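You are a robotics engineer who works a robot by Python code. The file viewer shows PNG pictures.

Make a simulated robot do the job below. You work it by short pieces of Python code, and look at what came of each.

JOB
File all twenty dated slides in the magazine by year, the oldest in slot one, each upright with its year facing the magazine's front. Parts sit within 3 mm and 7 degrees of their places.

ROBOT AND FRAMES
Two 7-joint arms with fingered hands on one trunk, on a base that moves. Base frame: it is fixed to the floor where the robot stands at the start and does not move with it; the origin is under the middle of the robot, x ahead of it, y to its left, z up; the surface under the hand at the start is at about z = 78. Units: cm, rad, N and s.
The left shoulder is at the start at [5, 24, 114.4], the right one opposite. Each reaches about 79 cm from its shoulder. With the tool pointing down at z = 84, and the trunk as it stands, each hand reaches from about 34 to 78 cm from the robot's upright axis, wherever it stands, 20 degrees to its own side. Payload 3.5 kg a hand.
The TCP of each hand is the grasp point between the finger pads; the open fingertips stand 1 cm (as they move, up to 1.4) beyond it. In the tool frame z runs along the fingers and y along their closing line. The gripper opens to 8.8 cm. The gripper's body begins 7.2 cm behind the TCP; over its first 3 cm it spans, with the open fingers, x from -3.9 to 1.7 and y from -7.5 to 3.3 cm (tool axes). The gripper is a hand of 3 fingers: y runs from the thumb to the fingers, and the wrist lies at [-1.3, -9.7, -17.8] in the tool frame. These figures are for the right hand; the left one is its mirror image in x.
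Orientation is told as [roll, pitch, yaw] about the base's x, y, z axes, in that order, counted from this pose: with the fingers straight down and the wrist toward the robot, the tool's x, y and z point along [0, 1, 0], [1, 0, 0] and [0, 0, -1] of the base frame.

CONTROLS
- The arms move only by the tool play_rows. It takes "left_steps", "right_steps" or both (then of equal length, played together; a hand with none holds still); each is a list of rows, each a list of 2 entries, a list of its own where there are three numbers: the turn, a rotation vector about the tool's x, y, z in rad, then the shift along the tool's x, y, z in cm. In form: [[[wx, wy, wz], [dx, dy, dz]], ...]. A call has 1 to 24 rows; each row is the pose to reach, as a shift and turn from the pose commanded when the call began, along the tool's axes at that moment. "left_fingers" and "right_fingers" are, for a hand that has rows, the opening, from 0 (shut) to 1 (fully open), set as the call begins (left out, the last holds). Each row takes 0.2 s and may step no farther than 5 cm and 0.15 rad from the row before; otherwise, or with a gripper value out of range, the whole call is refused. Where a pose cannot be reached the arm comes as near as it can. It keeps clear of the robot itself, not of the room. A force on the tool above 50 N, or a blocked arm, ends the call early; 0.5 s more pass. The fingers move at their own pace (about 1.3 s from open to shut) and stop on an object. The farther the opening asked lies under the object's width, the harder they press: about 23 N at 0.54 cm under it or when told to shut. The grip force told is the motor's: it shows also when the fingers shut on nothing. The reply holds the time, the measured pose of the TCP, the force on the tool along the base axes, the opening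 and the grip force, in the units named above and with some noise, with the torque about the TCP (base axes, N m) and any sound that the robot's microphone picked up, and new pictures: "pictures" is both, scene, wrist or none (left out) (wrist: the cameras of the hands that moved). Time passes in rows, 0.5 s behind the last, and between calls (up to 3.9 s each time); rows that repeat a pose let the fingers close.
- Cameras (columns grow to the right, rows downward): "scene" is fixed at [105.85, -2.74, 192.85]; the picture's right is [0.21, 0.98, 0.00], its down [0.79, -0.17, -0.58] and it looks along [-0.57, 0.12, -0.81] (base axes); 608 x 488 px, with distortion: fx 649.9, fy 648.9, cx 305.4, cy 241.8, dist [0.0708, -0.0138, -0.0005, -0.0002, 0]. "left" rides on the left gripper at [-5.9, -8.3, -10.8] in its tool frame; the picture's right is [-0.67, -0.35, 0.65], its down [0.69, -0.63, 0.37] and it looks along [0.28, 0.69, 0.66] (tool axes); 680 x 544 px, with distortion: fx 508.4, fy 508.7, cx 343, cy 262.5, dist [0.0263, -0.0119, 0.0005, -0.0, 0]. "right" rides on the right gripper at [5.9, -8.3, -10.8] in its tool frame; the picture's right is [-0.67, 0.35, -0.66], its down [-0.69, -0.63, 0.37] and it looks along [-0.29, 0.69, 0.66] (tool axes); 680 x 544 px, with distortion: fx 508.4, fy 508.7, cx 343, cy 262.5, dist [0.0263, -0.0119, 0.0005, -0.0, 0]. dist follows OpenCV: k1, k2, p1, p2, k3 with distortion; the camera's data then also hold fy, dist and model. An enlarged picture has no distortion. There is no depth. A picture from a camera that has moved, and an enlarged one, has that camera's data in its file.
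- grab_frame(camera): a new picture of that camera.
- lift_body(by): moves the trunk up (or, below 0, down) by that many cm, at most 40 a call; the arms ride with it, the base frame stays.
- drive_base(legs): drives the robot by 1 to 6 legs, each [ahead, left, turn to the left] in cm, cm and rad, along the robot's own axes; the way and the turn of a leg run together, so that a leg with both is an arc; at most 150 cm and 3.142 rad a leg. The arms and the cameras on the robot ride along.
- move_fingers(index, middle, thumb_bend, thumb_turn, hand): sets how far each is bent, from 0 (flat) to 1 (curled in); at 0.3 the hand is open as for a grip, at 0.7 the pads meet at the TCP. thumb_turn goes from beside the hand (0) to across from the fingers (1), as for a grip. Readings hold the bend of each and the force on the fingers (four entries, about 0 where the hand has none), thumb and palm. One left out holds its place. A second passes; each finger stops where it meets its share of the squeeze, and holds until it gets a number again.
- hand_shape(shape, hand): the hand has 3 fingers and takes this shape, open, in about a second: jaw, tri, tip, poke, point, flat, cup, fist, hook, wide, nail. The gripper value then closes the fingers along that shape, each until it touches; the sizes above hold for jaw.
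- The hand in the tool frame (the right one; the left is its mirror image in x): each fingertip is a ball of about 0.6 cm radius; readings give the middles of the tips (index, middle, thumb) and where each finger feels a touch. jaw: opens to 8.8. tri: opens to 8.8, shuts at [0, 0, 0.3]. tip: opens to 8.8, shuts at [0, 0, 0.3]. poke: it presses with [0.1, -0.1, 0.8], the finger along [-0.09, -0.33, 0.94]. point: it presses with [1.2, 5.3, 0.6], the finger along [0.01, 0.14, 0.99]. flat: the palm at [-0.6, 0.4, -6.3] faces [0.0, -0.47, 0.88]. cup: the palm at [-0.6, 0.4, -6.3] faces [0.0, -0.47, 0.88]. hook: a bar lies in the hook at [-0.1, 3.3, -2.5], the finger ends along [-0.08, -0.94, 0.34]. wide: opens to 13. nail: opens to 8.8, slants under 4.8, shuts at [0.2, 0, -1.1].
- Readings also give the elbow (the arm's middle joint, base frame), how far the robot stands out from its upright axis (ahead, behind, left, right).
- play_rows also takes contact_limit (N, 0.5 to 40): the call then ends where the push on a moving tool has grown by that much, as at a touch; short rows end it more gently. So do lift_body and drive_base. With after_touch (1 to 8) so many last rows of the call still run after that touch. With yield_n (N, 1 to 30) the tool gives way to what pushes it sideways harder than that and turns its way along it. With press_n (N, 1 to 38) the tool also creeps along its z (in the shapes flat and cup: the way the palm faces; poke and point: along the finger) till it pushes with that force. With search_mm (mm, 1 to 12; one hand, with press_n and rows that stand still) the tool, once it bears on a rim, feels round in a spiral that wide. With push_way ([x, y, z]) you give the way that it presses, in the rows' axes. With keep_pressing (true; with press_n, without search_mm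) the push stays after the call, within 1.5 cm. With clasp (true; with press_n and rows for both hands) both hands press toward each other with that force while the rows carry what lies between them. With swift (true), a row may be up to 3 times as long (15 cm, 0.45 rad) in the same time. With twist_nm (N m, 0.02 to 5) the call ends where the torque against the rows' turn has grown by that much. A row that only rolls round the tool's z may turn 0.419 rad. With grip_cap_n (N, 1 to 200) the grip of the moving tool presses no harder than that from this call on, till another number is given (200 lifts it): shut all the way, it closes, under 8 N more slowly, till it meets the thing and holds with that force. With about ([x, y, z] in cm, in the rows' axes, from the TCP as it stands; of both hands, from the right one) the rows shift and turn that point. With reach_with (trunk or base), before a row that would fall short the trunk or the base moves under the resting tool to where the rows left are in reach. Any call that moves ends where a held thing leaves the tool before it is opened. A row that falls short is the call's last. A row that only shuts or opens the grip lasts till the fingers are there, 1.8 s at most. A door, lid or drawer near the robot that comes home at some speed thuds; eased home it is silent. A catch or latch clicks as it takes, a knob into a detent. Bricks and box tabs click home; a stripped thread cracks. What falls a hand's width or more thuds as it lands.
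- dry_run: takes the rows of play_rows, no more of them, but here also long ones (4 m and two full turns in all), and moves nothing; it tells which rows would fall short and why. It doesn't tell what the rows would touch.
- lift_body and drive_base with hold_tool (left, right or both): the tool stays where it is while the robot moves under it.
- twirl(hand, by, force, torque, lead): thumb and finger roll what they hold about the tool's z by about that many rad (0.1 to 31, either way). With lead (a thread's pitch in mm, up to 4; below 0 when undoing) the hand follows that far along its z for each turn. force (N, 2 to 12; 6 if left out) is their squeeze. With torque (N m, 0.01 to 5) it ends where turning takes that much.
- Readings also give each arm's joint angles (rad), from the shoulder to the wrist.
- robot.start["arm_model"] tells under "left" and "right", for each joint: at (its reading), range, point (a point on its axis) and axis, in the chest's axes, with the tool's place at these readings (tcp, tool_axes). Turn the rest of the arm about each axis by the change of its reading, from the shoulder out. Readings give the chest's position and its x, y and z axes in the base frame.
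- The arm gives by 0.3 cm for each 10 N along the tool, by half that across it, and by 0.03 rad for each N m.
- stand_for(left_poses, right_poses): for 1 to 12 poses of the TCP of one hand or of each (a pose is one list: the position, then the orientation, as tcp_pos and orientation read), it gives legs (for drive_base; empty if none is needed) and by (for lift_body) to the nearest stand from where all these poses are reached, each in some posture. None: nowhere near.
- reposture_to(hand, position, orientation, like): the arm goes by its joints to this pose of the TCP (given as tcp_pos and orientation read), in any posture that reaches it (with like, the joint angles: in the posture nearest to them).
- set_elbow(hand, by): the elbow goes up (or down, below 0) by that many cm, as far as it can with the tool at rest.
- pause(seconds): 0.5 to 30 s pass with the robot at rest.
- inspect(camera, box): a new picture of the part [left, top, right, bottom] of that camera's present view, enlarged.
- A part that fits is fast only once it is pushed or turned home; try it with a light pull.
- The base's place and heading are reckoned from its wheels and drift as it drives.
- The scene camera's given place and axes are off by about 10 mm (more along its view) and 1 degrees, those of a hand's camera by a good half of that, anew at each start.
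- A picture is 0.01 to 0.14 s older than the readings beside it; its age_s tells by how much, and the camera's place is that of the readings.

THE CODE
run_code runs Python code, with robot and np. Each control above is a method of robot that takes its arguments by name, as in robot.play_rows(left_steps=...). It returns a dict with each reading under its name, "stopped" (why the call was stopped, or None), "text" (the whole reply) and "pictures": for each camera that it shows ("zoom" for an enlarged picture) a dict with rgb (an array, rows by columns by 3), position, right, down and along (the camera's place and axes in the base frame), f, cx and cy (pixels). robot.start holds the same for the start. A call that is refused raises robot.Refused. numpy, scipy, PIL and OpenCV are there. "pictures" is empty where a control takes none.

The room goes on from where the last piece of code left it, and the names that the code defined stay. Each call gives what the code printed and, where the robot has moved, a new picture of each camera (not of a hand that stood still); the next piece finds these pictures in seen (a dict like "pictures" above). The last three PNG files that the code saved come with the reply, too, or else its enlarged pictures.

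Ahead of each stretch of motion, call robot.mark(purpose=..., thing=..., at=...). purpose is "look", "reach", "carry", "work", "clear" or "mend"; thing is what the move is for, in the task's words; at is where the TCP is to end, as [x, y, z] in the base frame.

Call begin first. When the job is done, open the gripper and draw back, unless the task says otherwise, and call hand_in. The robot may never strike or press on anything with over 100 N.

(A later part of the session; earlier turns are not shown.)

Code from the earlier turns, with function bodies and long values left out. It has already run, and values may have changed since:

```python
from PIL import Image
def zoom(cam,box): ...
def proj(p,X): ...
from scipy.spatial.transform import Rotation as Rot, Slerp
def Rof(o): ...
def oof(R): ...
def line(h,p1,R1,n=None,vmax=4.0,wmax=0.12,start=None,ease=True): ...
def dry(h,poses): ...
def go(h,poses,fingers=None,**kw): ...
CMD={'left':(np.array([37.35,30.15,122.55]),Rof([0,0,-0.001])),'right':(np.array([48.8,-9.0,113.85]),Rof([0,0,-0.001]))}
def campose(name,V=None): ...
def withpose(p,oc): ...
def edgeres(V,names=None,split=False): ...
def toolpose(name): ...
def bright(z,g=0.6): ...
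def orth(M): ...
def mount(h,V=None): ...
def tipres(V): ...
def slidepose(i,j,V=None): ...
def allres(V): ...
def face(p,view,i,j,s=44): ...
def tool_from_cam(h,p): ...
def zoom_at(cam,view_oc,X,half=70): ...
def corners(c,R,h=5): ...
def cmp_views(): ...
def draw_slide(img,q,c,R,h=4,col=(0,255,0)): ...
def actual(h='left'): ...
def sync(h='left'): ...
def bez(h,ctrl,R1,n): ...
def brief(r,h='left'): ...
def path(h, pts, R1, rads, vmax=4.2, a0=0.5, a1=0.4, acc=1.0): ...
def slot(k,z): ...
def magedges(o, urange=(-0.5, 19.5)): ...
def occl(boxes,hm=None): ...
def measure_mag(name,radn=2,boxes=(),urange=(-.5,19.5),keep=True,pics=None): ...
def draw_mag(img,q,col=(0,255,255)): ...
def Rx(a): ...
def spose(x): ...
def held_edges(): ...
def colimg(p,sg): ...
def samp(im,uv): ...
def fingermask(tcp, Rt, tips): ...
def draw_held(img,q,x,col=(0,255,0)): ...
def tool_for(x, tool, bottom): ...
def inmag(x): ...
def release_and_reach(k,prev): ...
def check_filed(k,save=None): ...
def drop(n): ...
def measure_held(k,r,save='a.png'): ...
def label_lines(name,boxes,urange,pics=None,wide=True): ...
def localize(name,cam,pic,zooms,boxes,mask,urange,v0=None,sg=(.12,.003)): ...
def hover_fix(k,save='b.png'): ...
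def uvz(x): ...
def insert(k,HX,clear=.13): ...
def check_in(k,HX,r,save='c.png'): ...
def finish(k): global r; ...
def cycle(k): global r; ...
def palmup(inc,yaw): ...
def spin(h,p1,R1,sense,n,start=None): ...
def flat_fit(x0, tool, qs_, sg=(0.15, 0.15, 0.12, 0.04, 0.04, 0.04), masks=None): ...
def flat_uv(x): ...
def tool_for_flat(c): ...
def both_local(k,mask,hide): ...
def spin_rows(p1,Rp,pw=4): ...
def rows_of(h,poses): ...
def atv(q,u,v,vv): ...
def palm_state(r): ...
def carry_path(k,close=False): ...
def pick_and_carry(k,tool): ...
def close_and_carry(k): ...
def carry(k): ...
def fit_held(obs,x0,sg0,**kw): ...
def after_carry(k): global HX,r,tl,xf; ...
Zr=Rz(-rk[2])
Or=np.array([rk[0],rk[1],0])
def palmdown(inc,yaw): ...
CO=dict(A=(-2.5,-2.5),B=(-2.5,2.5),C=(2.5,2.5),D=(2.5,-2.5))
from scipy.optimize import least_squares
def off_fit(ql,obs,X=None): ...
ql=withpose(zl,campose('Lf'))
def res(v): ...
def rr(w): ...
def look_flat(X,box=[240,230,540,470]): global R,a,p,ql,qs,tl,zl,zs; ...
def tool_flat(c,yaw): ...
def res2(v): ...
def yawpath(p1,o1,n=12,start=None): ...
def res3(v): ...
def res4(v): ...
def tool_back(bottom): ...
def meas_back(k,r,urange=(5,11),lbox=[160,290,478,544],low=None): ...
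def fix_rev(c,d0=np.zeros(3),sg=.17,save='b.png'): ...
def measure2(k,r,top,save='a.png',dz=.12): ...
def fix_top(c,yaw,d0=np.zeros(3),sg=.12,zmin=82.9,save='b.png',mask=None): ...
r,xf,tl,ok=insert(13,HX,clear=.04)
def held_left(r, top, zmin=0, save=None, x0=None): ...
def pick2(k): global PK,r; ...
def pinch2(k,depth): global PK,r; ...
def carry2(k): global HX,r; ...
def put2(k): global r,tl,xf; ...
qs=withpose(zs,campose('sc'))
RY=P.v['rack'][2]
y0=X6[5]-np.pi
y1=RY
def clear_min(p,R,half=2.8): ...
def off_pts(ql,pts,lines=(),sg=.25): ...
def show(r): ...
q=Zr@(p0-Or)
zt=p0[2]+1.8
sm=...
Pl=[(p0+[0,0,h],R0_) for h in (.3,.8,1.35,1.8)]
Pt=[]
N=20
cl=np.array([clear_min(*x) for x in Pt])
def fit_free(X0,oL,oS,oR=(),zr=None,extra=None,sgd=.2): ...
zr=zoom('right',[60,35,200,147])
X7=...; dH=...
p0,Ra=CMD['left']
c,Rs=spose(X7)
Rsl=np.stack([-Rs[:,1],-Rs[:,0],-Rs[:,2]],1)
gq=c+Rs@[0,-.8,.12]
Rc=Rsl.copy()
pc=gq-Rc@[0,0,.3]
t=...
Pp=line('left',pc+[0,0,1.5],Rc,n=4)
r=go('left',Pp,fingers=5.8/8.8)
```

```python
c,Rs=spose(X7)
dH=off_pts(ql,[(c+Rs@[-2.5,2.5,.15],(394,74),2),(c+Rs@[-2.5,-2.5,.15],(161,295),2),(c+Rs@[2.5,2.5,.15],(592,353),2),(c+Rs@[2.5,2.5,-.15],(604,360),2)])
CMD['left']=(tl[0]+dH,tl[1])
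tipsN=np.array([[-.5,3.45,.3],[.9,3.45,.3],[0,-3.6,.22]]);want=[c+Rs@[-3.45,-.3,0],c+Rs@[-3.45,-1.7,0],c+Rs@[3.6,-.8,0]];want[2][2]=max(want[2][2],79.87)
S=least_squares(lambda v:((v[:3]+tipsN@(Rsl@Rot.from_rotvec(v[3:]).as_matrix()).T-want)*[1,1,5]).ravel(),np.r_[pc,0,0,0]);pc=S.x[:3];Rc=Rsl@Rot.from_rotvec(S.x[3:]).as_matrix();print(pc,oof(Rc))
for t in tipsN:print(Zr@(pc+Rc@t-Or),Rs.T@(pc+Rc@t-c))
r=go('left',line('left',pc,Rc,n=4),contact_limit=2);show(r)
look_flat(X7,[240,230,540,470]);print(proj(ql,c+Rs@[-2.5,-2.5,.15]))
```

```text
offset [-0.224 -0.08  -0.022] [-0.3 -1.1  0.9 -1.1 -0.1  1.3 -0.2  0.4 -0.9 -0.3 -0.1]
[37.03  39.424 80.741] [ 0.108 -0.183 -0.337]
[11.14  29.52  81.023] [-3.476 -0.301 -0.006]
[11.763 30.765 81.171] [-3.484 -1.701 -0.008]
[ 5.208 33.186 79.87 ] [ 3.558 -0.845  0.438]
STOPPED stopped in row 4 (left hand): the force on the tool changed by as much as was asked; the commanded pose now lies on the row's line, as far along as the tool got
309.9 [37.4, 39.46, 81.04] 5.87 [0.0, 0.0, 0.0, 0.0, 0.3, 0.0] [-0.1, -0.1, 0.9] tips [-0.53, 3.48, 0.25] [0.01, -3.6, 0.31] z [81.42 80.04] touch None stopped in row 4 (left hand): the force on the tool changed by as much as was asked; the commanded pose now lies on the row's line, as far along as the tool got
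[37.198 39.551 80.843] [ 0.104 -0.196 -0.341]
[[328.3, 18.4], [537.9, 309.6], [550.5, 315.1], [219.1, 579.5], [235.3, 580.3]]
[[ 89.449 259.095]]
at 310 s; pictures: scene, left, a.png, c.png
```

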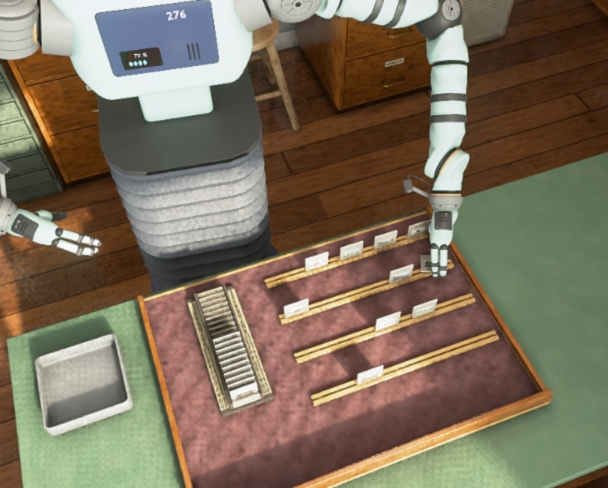

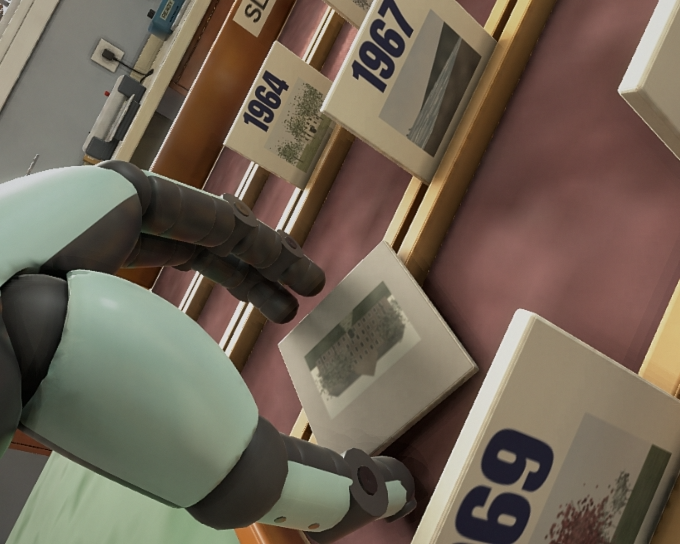

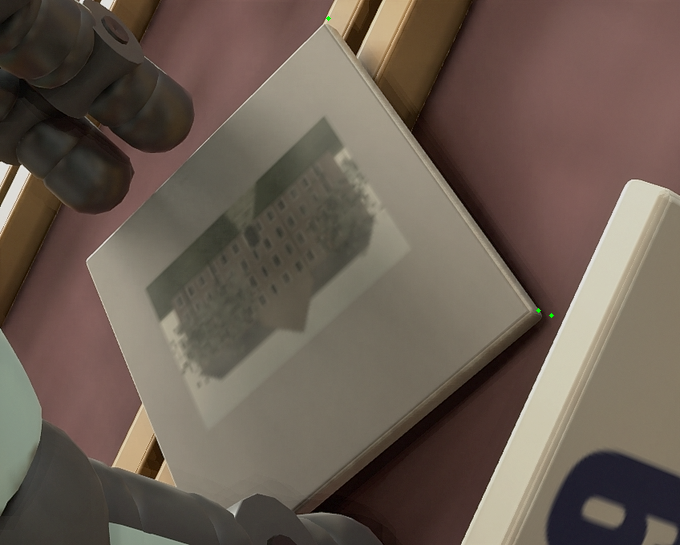

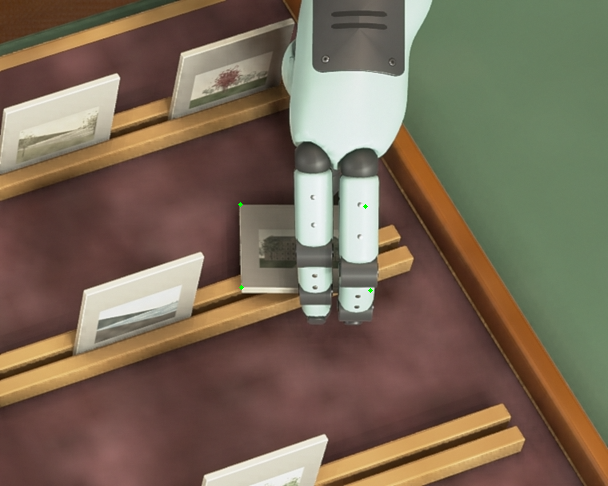

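```python
dH=off_pts(ql,[(c+Rs@[-2.5,2.5,.15],(326,23),2),(c+Rs@[-2.5,-2.5,.15],(86,261),2),(c+Rs@[2.5,2.5,.15],(532,309),2),(c+Rs@[2.5,2.5,-.15],(543,316),2)])
CMD['left']=(tl[0]+dH,tl[1]);p0,Ra=CMD['left']
for t in r['left_fingertips']:print(Zr@(p0+Ra@t-Or),Rs.T@(p0+Ra@t-c))
r=go('left',[CMD['left']]*2,fingers=4.85/8.8,grip_cap_n=2);show(r);print(r['left_fingertips'])
ch_=Ra.T@(c-p0);ch_[1]=0;R1=Rof([0,0,RY+.03]);c1=Or+Zr.T@[8.95,31.0,80.3];p1=c1-R1@[ch_[0],0,.3];w_=Rot.from_matrix(Ra.T@R1).as_rotvec();c0=p0+Ra@[ch_[0],0,.3]
Pp=[]
for f in [.05,.16,.3,.44,.58,.72,.85,.95,1]:
    Rr=Ra@Rot.from_rotvec(w_*f).as_matrix();Pp.append((c0+(c1-c0)*f-Rr@[ch_[0],0,.3],Rr))
if not r['stopped']:
    r=go('left',Pp,contact_limit=4);show(r);print(r['left_fingertips'])
X8=np.r_[c1,0,0,RY+np.pi];look_flat(X8,[240,230,540,470]);zr=zoom('right',[60,35,200,147]);Image.fromarray(bright(zr,.8)).save('b.png')
```

```text
offset [-0.108 -0.059  0.04 ] [-0.7 -0.8  0.8 -0.4 -0.4  0.8  0.4  0.1 -0.4 -0.2  0.2]
[11.201 29.528 81.263] [-3.58  -0.36   0.211]
[11.851 30.785 81.381] [-3.6   -1.78   0.172]
[ 5.318 33.258 79.882] [ 3.493 -0.959  0.423]
311.1 [37.4, 39.45, 81.04] 4.89 [0.2, 0.0, 0.0, 0.0, 0.2, 0.0] [0.4, 0.3, 0.0] tips [-0.53, 2.99, 0.29] [-0.02, -3.11, 0.3] z [81.28 80.14] touch None None
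[[-0.53, 2.99, 0.29], [0.91, 3.11, 0.28], [-0.02, -3.11, 0.3]]
313.2 [37.88, 39.8, 80.57] 4.88 [0.0, 0.0, 0.0, 0.0, 0.0, 0.1] [0.1, -0.4, -0.7] tips [-0.66, 3.03, 0.37] [-0.02, -3.11, 0.3] z [80.19 80.28] touch None None
[[-0.66, 3.03, 0.37], [0.91, 3.11, 0.28], [-0.02, -3.11, 0.3]]
[37.755 39.92  80.57 ] [0.003 0.001 0.18 ]
[[324.0, 16.6], [511.8, 321.4], [525.9, 327.5], [185.6, 578.4], [202.9, 580.1]]
at 313 s; pictures: scene, left, a.png, c.png, b.png
```

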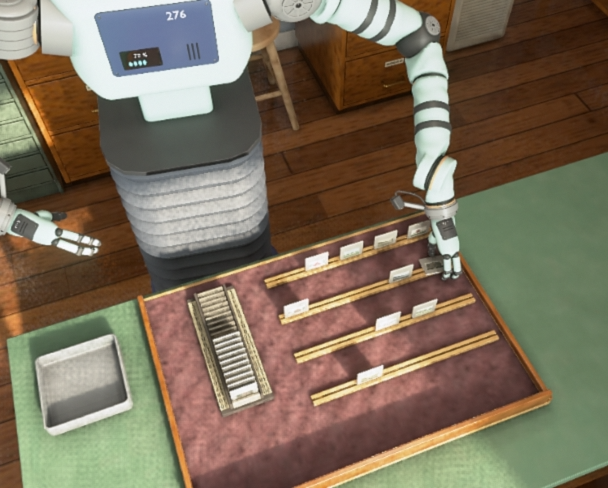

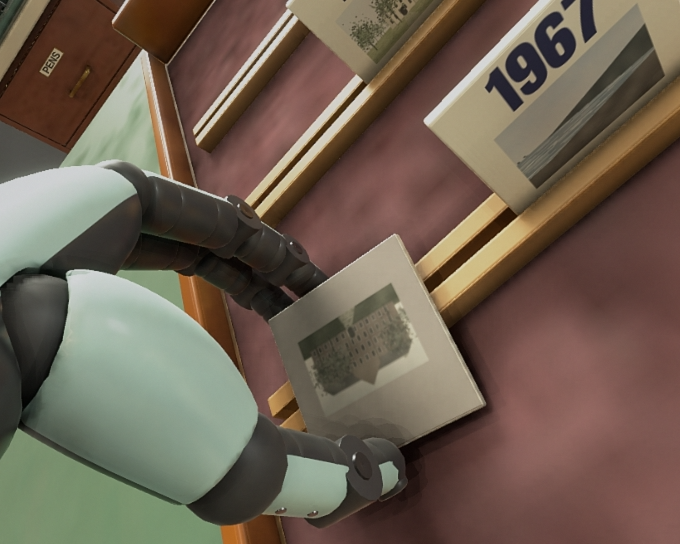

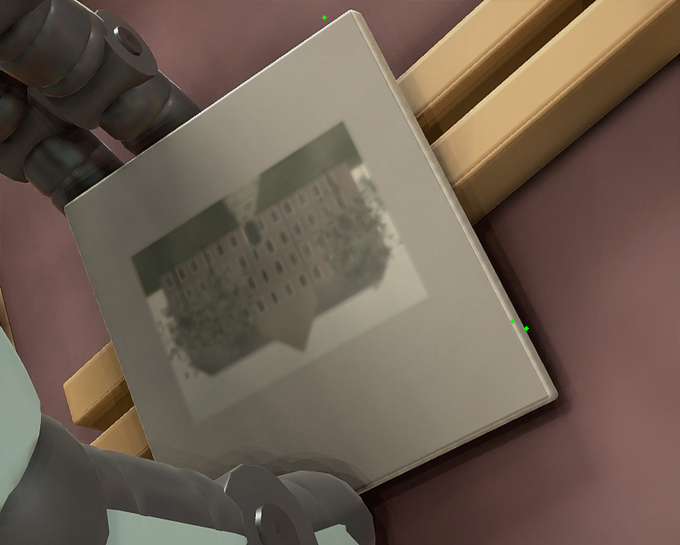

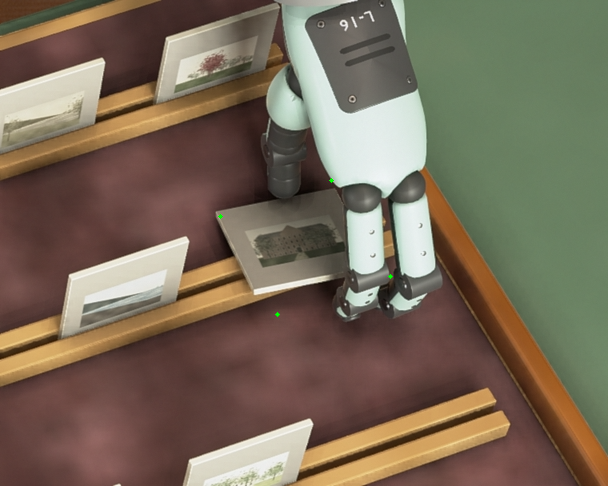

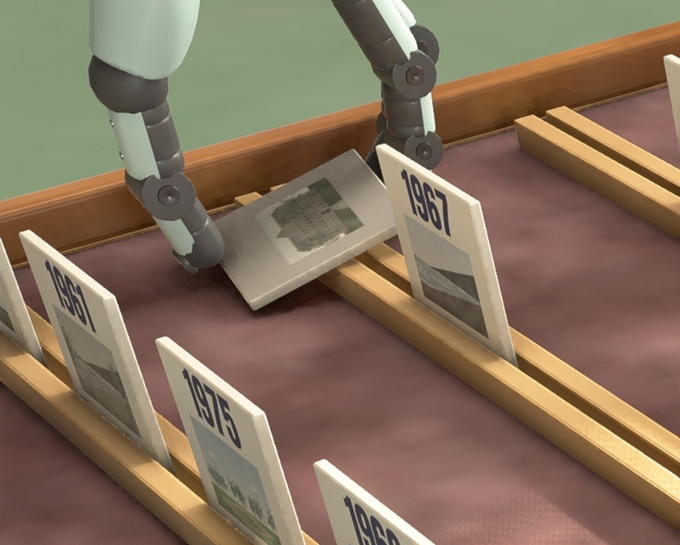

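```python
X8,dH=fit_free(np.r_[37.3,38.9,80.2,0,.35,np.pi],[((-2.5,2.5,.15),(352,9)),((-2.5,-2.5,.15),(65,206)),((2.5,2.5,.15),(550,397))],[((2.5,2.5,.15),(215,212)),((-2.5,2.5,.15),(254,289)),((2.5,-2.5,.15),(333,189))],[((2.5,2.5,.15),(250,303)),((-2.5,-2.5,.15),(355,150))],zr,extra=lambda c,Rs:[((c+Rs@[2.5,2.5,-.15])[2]-79.18)/.15])
CMD['left']=(tl[0]+dH,tl[1]);p0,Ra=CMD['left'];c,Rs=spose(X8)
for t in r['left_fingertips']:print(Zr@(p0+Ra@t-Or),Rs.T@(p0+Ra@t-c))
```

```text
[37.341 38.73  80.264 -0.043  0.288  3.105 -0.234 -0.086 -0.04   8.629 11.919] [-0.5 -0.   0.1  0.   0.4  0.1 -0.  -0.3 -0.5  0.7  0.8  0.  -0.1  0.4 -0.  -0.2 -1.2 -0.4 -0.2  0.3 -0.4  0.8]
centre [ 8.503 30.806 80.264] T angle 169.51694167959192 {'A': [11.33, 32.83, 80.93], 'B': [10.48, 27.91, 80.73], 'C': [5.76, 28.78, 79.31], 'D': [6.61, 33.7, 79.51]}
[11.892 31.317 80.156] [-3.075 -1.074 -1.072]
[11.919 32.888 80.251] [-2.853 -2.629 -0.975]
[ 5.734 31.746 80.232] [ 2.783 -0.455  0.774]
at 313 s; pictures: none, as the robot has not moved
```

```python
Rs0=Rof([0,0,RY]);pa=Or+Zr.T@[8.65,30.8,80.6]
r=go('left',[CMD['left']]+line('left',pa,Rs0,n=3),fingers=6.1/8.8,contact_limit=3);show(r)
X9=np.r_[X8[:2],80.32,0,0,X8[5]];look_flat(X9,[240,230,540,470]);zr=zoom('right',[60,35,200,147]);Image.fromarray(bright(zr,.8)).save('b.png')
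```

```text
314.7 [37.83, 38.66, 80.82] 6.11 [0.0, 0.0, 0.1, 0.0, 0.1, 0.2] [0.3, 0.3, -0.2] tips [-0.43, 3.59, 0.34] [-0.02, -3.66, 0.24] z [80.45 80.61] touch None None
[37.808 38.671 80.683] [0.004 0.004 0.147]
[[311.7, 89.8], [443.3, 458.2], [458.4, 462.0], [113.1, 632.8], [130.8, 633.6]]
at 315 s; pictures: scene, left, a.png, c.png, b.png
```

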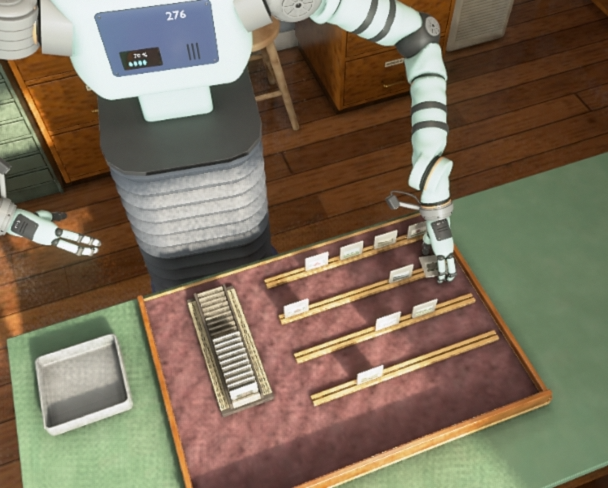

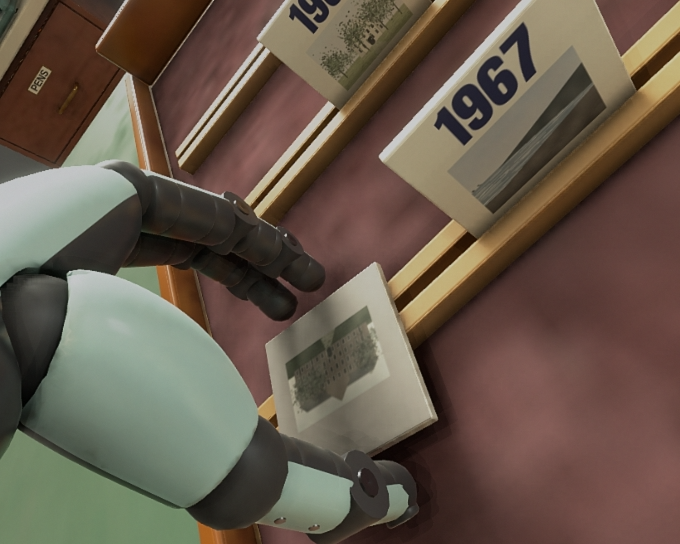

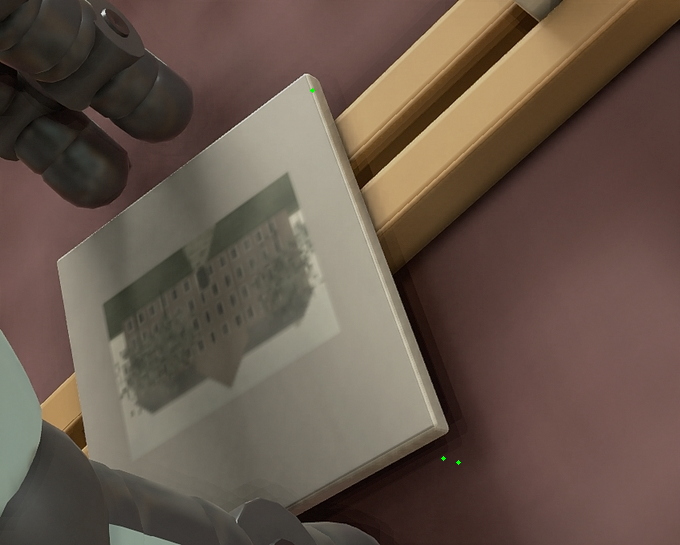

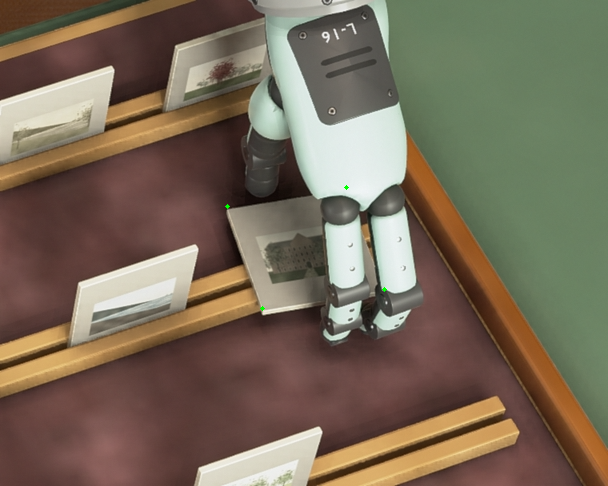

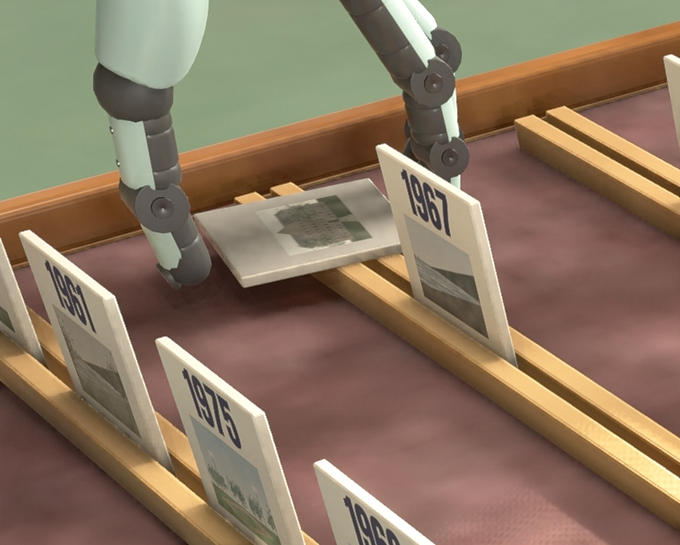

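```python
flat_on=lambda c,Rs:[(c[2]-80.32)/.05,Rs[2,0]/.01,Rs[2,1]/.01]
X9,dH=fit_free(X9,[((-2.5,2.5,.15),(306,73)),((-2.5,-2.5,.15),(57,261)),((2.5,2.5,.15),(436,427))],[((2.5,2.5,.15),(227,208)),((-2.5,2.5,.15),(262,310))],[((2.5,2.5,.15),(242,279)),((-2.5,-2.5,.15),(369,179)),((2.5,-2.5,.15),(194,213))],zr,extra=flat_on)
CMD['left']=(tl[0]+dH,tl[1]);p0,Ra=CMD['left'];c,Rs=spose(X9);lc=(Zr@(c-Or))[1]
for t in r['left_fingertips']:print(Zr@(p0+Ra@t-Or),Rs.T@(p0+Ra@t-c))
pa=Or+Zr.T@[(Zr@(c-Or))[0],lc-.45,80.5];pb=Or+Zr.T@[9.1,lc-.45,80.5];Rq=Rof([0,0,RY+.06])
Pp=line('left',pa,Rs0,n=2,ease=False);Pp+=line('left',pb,Rq,n=4,start=Pp[-1])
r=go('left',Pp,fingers=4.85/8.8,grip_cap_n=2,contact_limit=3);show(r);print(r['left_fingertips'])
X10=np.r_[Or+Zr.T@[9.1,lc,80.32],0,0,RY+np.pi];look_flat(X10,[240,230,540,470]);zr=zoom('right',[60,35,200,147]);Image.fromarray(bright(zr,.8)).save('b.png')
```

```text
[37.443 38.71  80.322  0.    -0.001  3.112 -0.218 -0.01   0.057  8.057 17.084] [ 0.1 -0.2 -0.2  0.1  0.1  0.2 -0.3  0.   0.3  0.4 -0.3 -0.3  0.4 -0.2 -0.2  0.5 -1.1 -0.   0.3  0.3  0.3  0.   0.1  0. ]
centre [ 8.601 30.771 80.322] T angle 169.9433096710947 {'A': [11.5, 32.8, 80.17], 'B': [10.63, 27.87, 80.17], 'C': [5.7, 28.75, 80.18], 'D': [6.58, 33.67, 80.17]}
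[12.328 30.276 80.383] [-3.757 -0.164  0.066]
[12.338 31.536 80.429] [-3.546 -1.406  0.112]
[ 5.079 30.68  80.514] [3.452 0.705 0.187]
316.3 [38.18, 38.33, 80.45] 4.88 [0.5, 1.0, 0.0, 0.0, 1.5, 0.0] [0.4, 1.3, 0.5] tips [-0.54, 2.98, 0.38] [0.02, -3.1, 0.39] z [80.06 80.07] touch [[-0.53, 2.42, 0.36], [0.97, 2.48, 0.3], [-0.13, -2.59, 0.28]] None
[[-0.54, 2.98, 0.38], [0.89, 2.92, 0.26], [0.02, -3.1, 0.39]]
[38.182 38.318 80.494] [-0.002  0.001  0.201]
[[250.4, 87.0], [405.8, 408.9], [421.1, 413.6], [96.2, 641.0], [114.3, 641.7]]
at 316 s; pictures: scene, left, a.png, c.png, b.png
```

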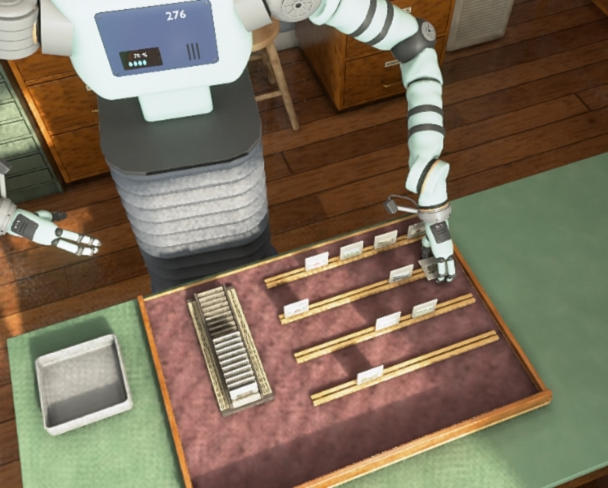

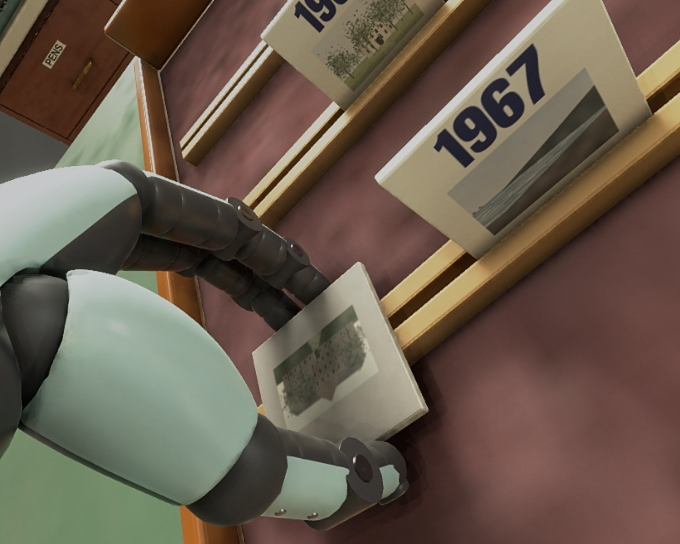

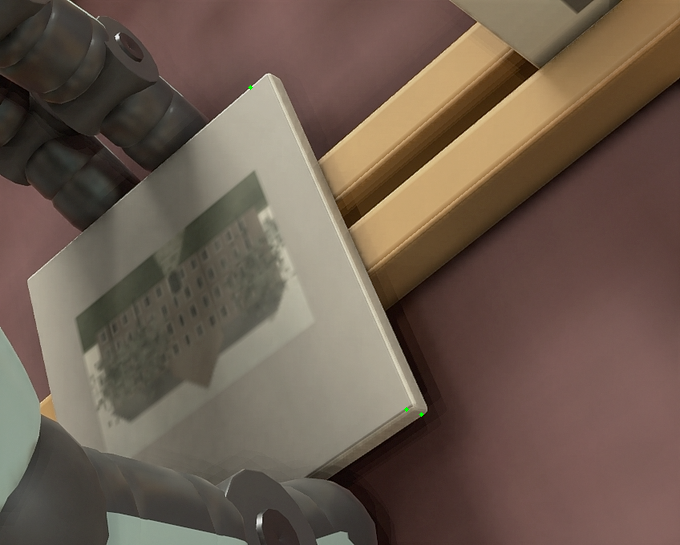

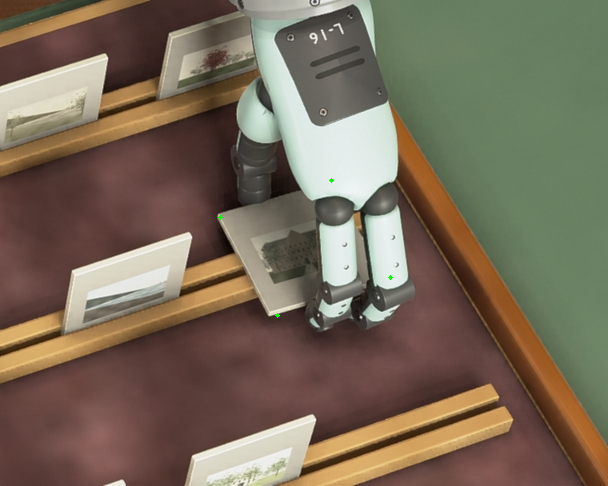

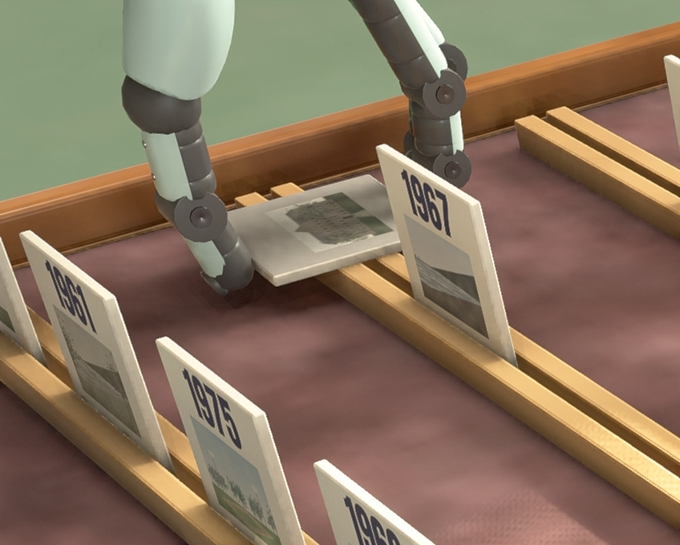

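```python
X10,dH=fit_free(X10,[((-2.5,2.5,.15),(268,73)),((-2.5,-2.5,.15),(27,281)),((2.5,2.5,.15),(414,408))],[((2.5,2.5,.15),(219,213)),((-2.5,2.5,.15),(269,311))],[((2.5,2.5,.15),(271,277)),((-2.5,-2.5,.15),(369,175))],zr,extra=flat_on)
CMD['left']=(tl[0]+dH,tl[1]);p0,Ra=CMD['left'];c,Rs=spose(X10);nc,lc,_=Zr@(c-Or)
for t in r['left_fingertips']:print(Zr@(p0+Ra@t-Or),Rs.T@(p0+Ra@t-c))
Rq=Rof([0,0,RY]);nf=nc+2.5-.42;pt=Or+Zr.T@[nf-3.3,lc-.2,81.75]
robot.mark(purpose='mend',thing='slide 1976: tip it up over the rack',at=(pt-[0,0,1.15]).tolist())
Pp=[(p0,Ra),(p0+[0,0,.5],Ra),(p0+[0,0,1.15],Ra)];Pp+=line('left',pt,Rq,n=3,start=Pp[-1],ease=False)
r=go('left',Pp,fingers=5.4/8.8);show(r)
look_flat(X10,[240,230,540,470]);print(proj(ql,c+Rs@[-2.5,-2.5,.15]))
```

```text
[37.869 38.683 80.325  0.002  0.002  3.24  -0.157  0.111 -0.017  6.47  17.712] [ 0.1  0.1 -0.  -0.1 -0.   0.1 -0.5 -0.4  0.4  0.7  0.2 -0.1 -0.2 -0.  -0.8  0.6 -0.1  0.1  0.3  0.1 -0.2  0.2]
centre [ 9.019 30.683 80.325] T angle 177.25605849519647 {'A': [11.64, 33.06, 80.17], 'B': [11.4, 28.07, 80.18], 'C': [6.4, 28.31, 80.17], 'D': [6.64, 33.3, 80.16]}
[12.141 30.032 80.096] [-3.149  0.501 -0.236]
[12.003 31.456 80.213] [-2.944 -0.916 -0.115]
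[ 6.04  30.258 80.089] [ 2.956  0.567 -0.231]
318.2 [36.74, 38.35, 81.72] 5.44 [0.0, 0.0, 0.0, 0.0, 0.1, 0.1] [0.0, 0.2, -0.3] tips [-0.48, 3.19, 0.29] [-0.05, -3.46, 0.36] z [81.43 81.36] touch None None
[36.729 38.372 81.72 ] [ 0.002 -0.001  0.156]
[[287.7, 41.2], [433.3, 315.5], [446.6, 320.9], [154.3, 532.2], [169.8, 534.3]]
[[ 71.043 243.359]]
at 318 s; pictures: scene, left, a.png, c.png
```

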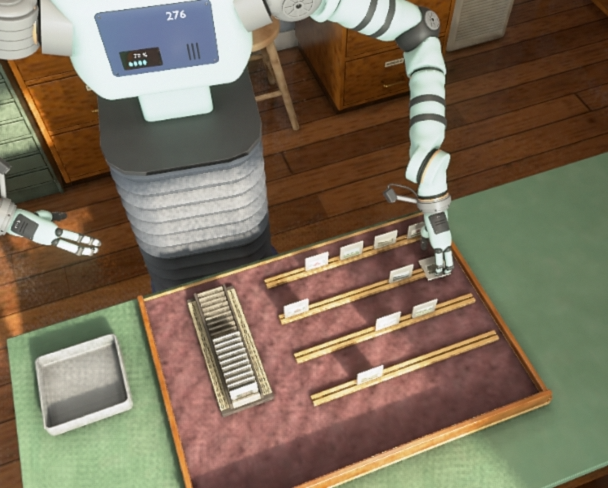

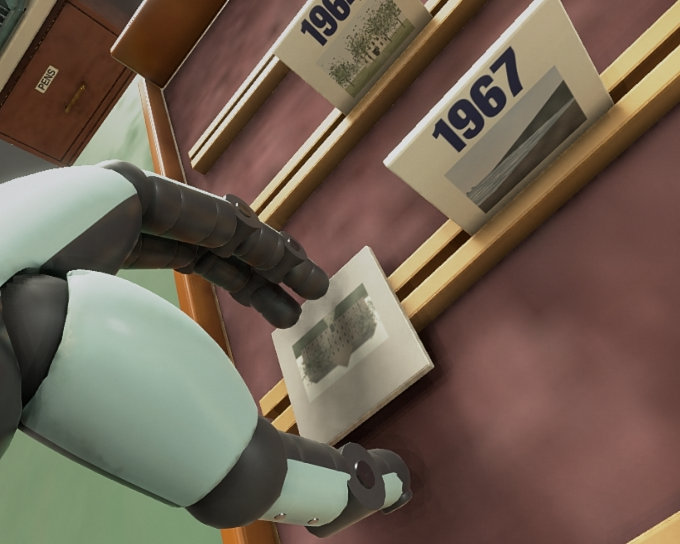

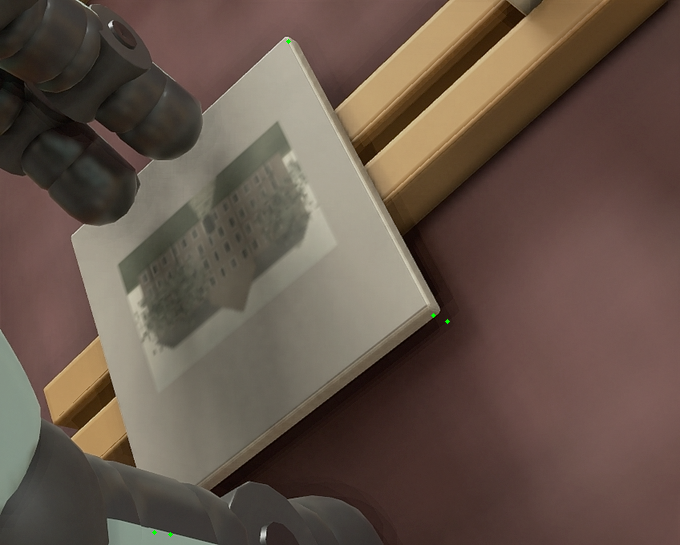

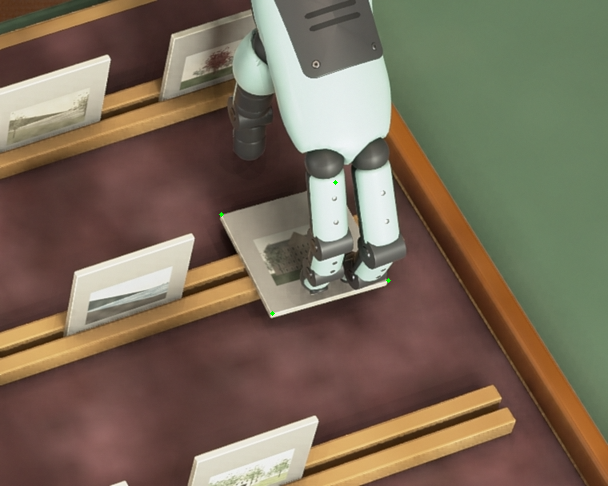

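```python
dH=off_pts(ql,[(c+Rs@[-2.5,2.5,.15],(286,37),2),(c+Rs@[-2.5,-2.5,.15],(71,236),2),(c+Rs@[2.5,2.5,.15],(428,305),2),(c+Rs@[2.5,2.5,-.15],(440,311),2)])
CMD['left']=(tl[0]+dH,tl[1]);p0,Ra=CMD['left']
for t in r['left_fingertips']:print(Zr@(p0+Ra@t-Or),Rs.T@(p0+Ra@t-c))
yf=np.mean([r['left_fingertips'][0][1],r['left_fingertips'][1][1]])
pa=Or+Zr.T@[11.05-yf,lc-.2,81.35];pb=Or+Zr.T@[11.17-yf,lc-.2,80.58]
Pp=line('left',pa,Rq,n=2,ease=False);Pp+=line('left',pb,Rq,n=4,start=Pp[-1],ease=False)
r=go('left',Pp,contact_limit=2);show(r)
X11=np.r_[Or+Zr.T@[9.3,lc,80.8],0,-.62,RY+np.pi];look_flat(X11,[200,230,540,502]);zr=zoom('right',[60,35,200,147]);Image.fromarray(bright(zr,.8)).save('b.png')
```

```text
offset [-0.203 -0.061  0.098] [-0.5 -0.3  0.1  0.3 -0.1  0.2  0.5 -0.1 -0.8 -0.2  0.4]
[10.831 30.062 81.531] [-1.843  0.536  1.202]
[10.937 31.463 81.554] [-1.881 -0.869  1.227]
[ 4.177 30.426 81.455] [4.821 0.49  1.139]
319.7 [37.17, 38.29, 80.62] 5.45 [0.3, 1.1, 0.1, 0.0, 0.0, 0.0] [0.2, 0.5, 1.5] tips [-0.51, 3.23, 0.35] [-0.05, -3.46, 0.36] z [80.26 80.27] touch [None, [1.23, 3.23, 0.88], None] None
[37.046 38.343 80.473] [ 0.    -0.     0.136]
[[319.9, 51.1], [298.0, 172.2], [316.6, 188.4], [45.2, 421.1], [62.7, 434.8]]
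at 320 s; pictures: scene, left, a.png, c.png, b.png
```

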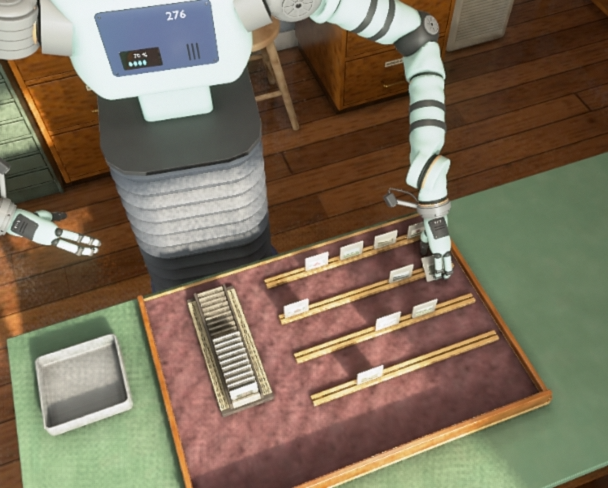

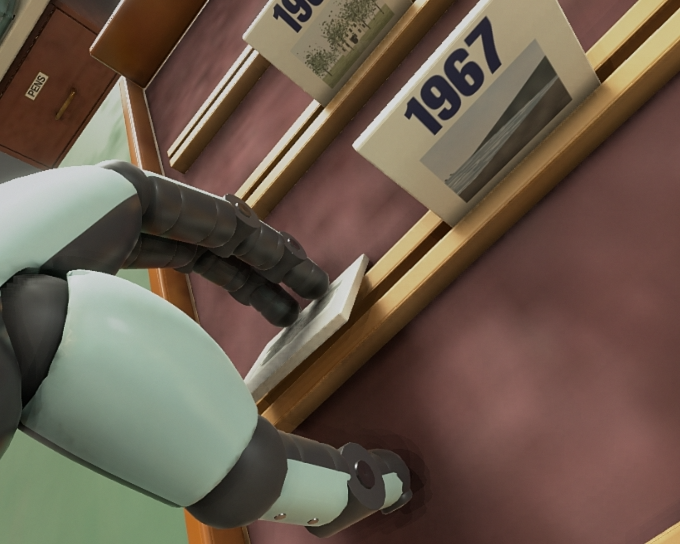

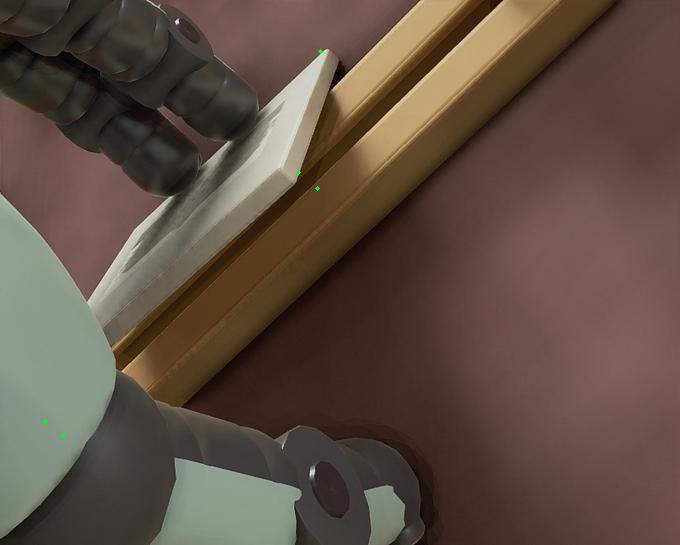

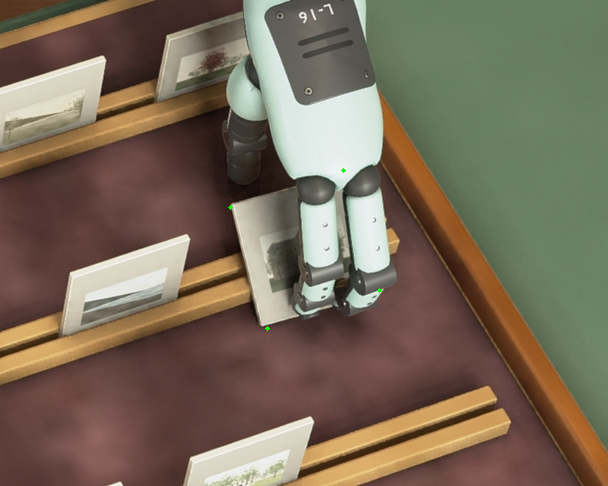

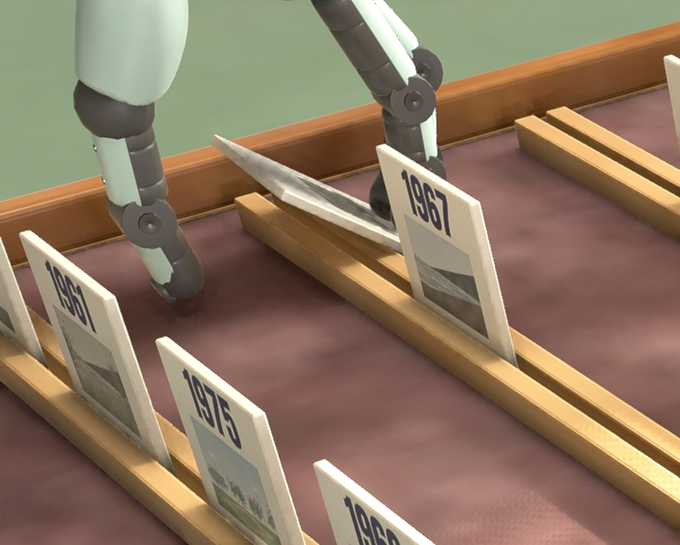

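```python
X11,dH=fit_free(X11,[((-2.5,2.5,.15),(325,49)),((2.5,2.5,.15),(281,170)),((2.5,2.5,-.15),(297,182))],[((2.5,2.5,.15),(232,205)),((-2.5,2.5,.15),(260,323))],[((2.5,2.5,.15),(287,191)),((2.5,-2.5,.15),(216,135))],zr,extra=lambda c,Rs:[((c+Rs@[-2.5,y,-.15])[2]-79.18)/.1 for y in (2.5,-2.5)])
CMD['left']=(tl[0]+dH,tl[1]);p0,Ra=CMD['left'];c,Rs=spose(X11)
for t in r['left_fingertips']:print(Zr@(p0+Ra@t-Or),Rs.T@(p0+Ra@t-c))
nT=(Zr@(c+Rs@[2.5,0,-.15]-Or))[0];ywant=nT-.3-(Zr@(p0-Or))[0];bend=float(np.clip(.58+(ywant+1.98)/10.9,.5,.7));print(nT,ywant,bend,r['left_bend'])
r=robot.move_fingers(thumb_bend=bend,hand='left');show(r);print(r['left_fingertips'],r['left_bend'])
look_flat(X11,[200,230,540,502]);zr=zoom('right',[60,35,200,147]);Image.fromarray(bright(zr,.8)).save('b.png')
```

```text
[38.147 38.677 80.86   0.001 -0.668  3.237 -0.134 -0.061 -0.037 11.237 14.354] [ 0.3 -0.1 -0.6 -1.2  0.4  1.3 -0.4 -1.1  0.6  1.5  0.2  0.  -0.4  0.  -0.7 -0.3 -0.2  0.7 -0.1  0.2  0.1]
centre [ 9.292 30.636 80.86 ] T angle 177.09845282593852 {'A': [11.28, 33.04, 79.19], 'B': [11.04, 28.04, 79.2], 'C': [7.11, 28.24, 82.29], 'D': [7.36, 33.24, 82.29]}
[11.238 29.883 80.087] [-2.034  0.655  0.619]
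[11.333 31.312 80.167] [-2.002 -0.777  0.697]
[ 4.553 30.41  80.075] [ 3.223  0.461 -3.54 ]
7.2388342765858775 -1.0745945144582691 0.6630647234441954 [0.46, 0.45, 0.45, 0.99]
321.0 [37.15, 38.28, 80.61] 4.32 [0.5, 1.6, 0.0, 0.0, 0.0, 0.0] [0.8, 0.7, 2.6] tips [-0.51, 3.23, 0.35] [-0.06, -2.53, 0.27] z [80.26 80.34] touch [[-0.52, 2.85, 0.87], [1.15, 3.31, 0.88], None] None
[[-0.51, 3.23, 0.35], [0.92, 3.31, 0.27], [-0.06, -2.53, 0.27]] [0.46, 0.45, 0.49, 1.0]
[37.018 38.323 80.465] [-0.    -0.001  0.136]
[[330.5, 52.7], [286.2, 173.3], [304.3, 190.6], [29.6, 407.5], [46.3, 422.2]]
at 321 s; pictures: scene, left, a.png, c.png, b.png
```

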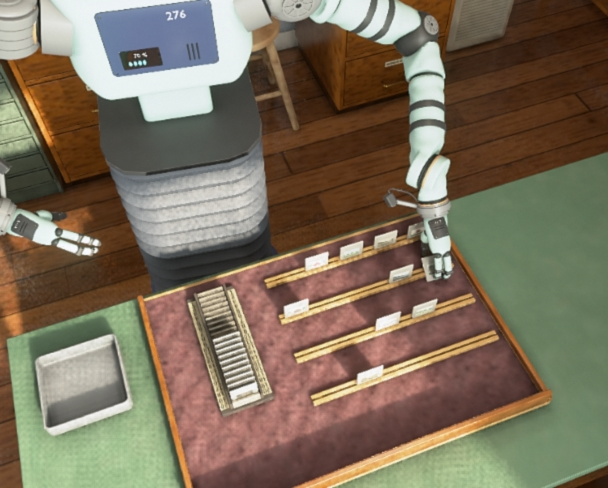

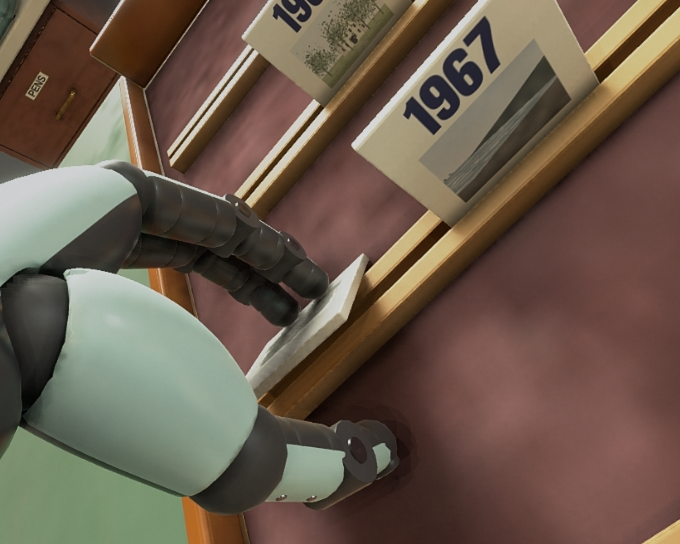

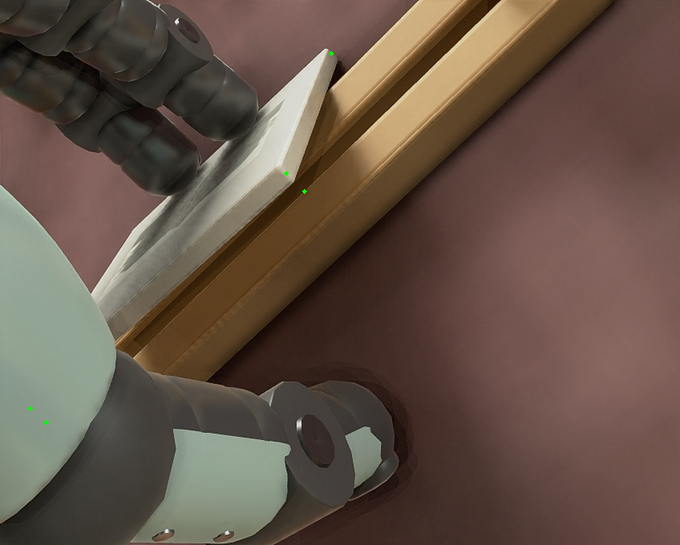

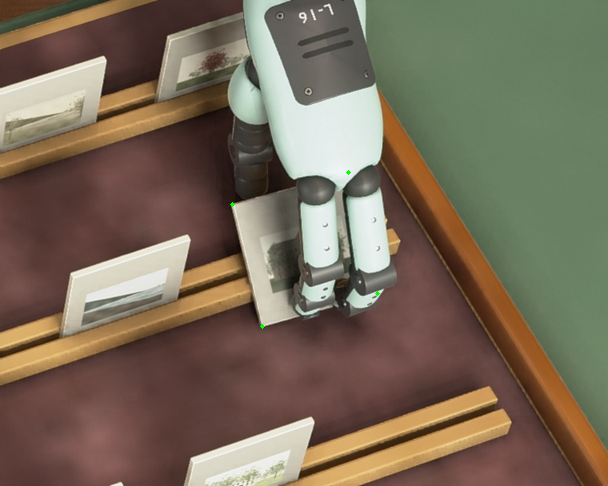

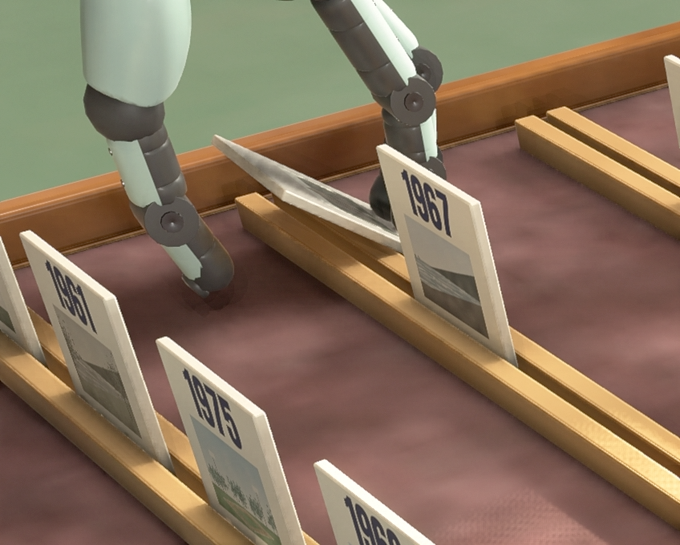

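```python
r=robot.pause(seconds=0.5);show(r);print(r['left_fingertips'],r['left_bend'])
look_flat(X11,[200,230,540,502]);zr=zoom('right',[60,35,200,147]);Image.fromarray(bright(zr,.8)).save('b.png')
for t in r['left_fingertips']:print(Zr@(p0+Ra@t-Or),Rs.T@(p0+Ra@t-c))
```

```text
321.5 [37.15, 38.28, 80.61] 3.89 [0.4, 1.4, 0.0, 0.1, 0.0, 0.0] [0.6, 0.5, 1.3] tips [-0.51, 3.23, 0.35] [-0.12, -2.12, 0.28] z [80.26 80.33] touch [[-0.45, 2.94, 0.84], [1.21, 3.35, 1.0], None] None
[[-0.51, 3.23, 0.35], [0.92, 3.31, 0.27], [-0.12, -2.12, 0.28]] [0.46, 0.45, 0.51, 1.0]
[37.018 38.323 80.464] [-0.    -0.001  0.136]
[[330.5, 52.7], [286.2, 173.3], [304.3, 190.6], [29.6, 407.5], [46.2, 422.2]]
[11.238 29.883 80.087] [-2.034  0.655  0.619]
[11.333 31.312 80.167] [-2.002 -0.777  0.697]
[ 5.892 30.326 80.156] [ 2.219  0.478 -2.646]
at 321 s; pictures: scene, left, a.png, c.png, b.png
```

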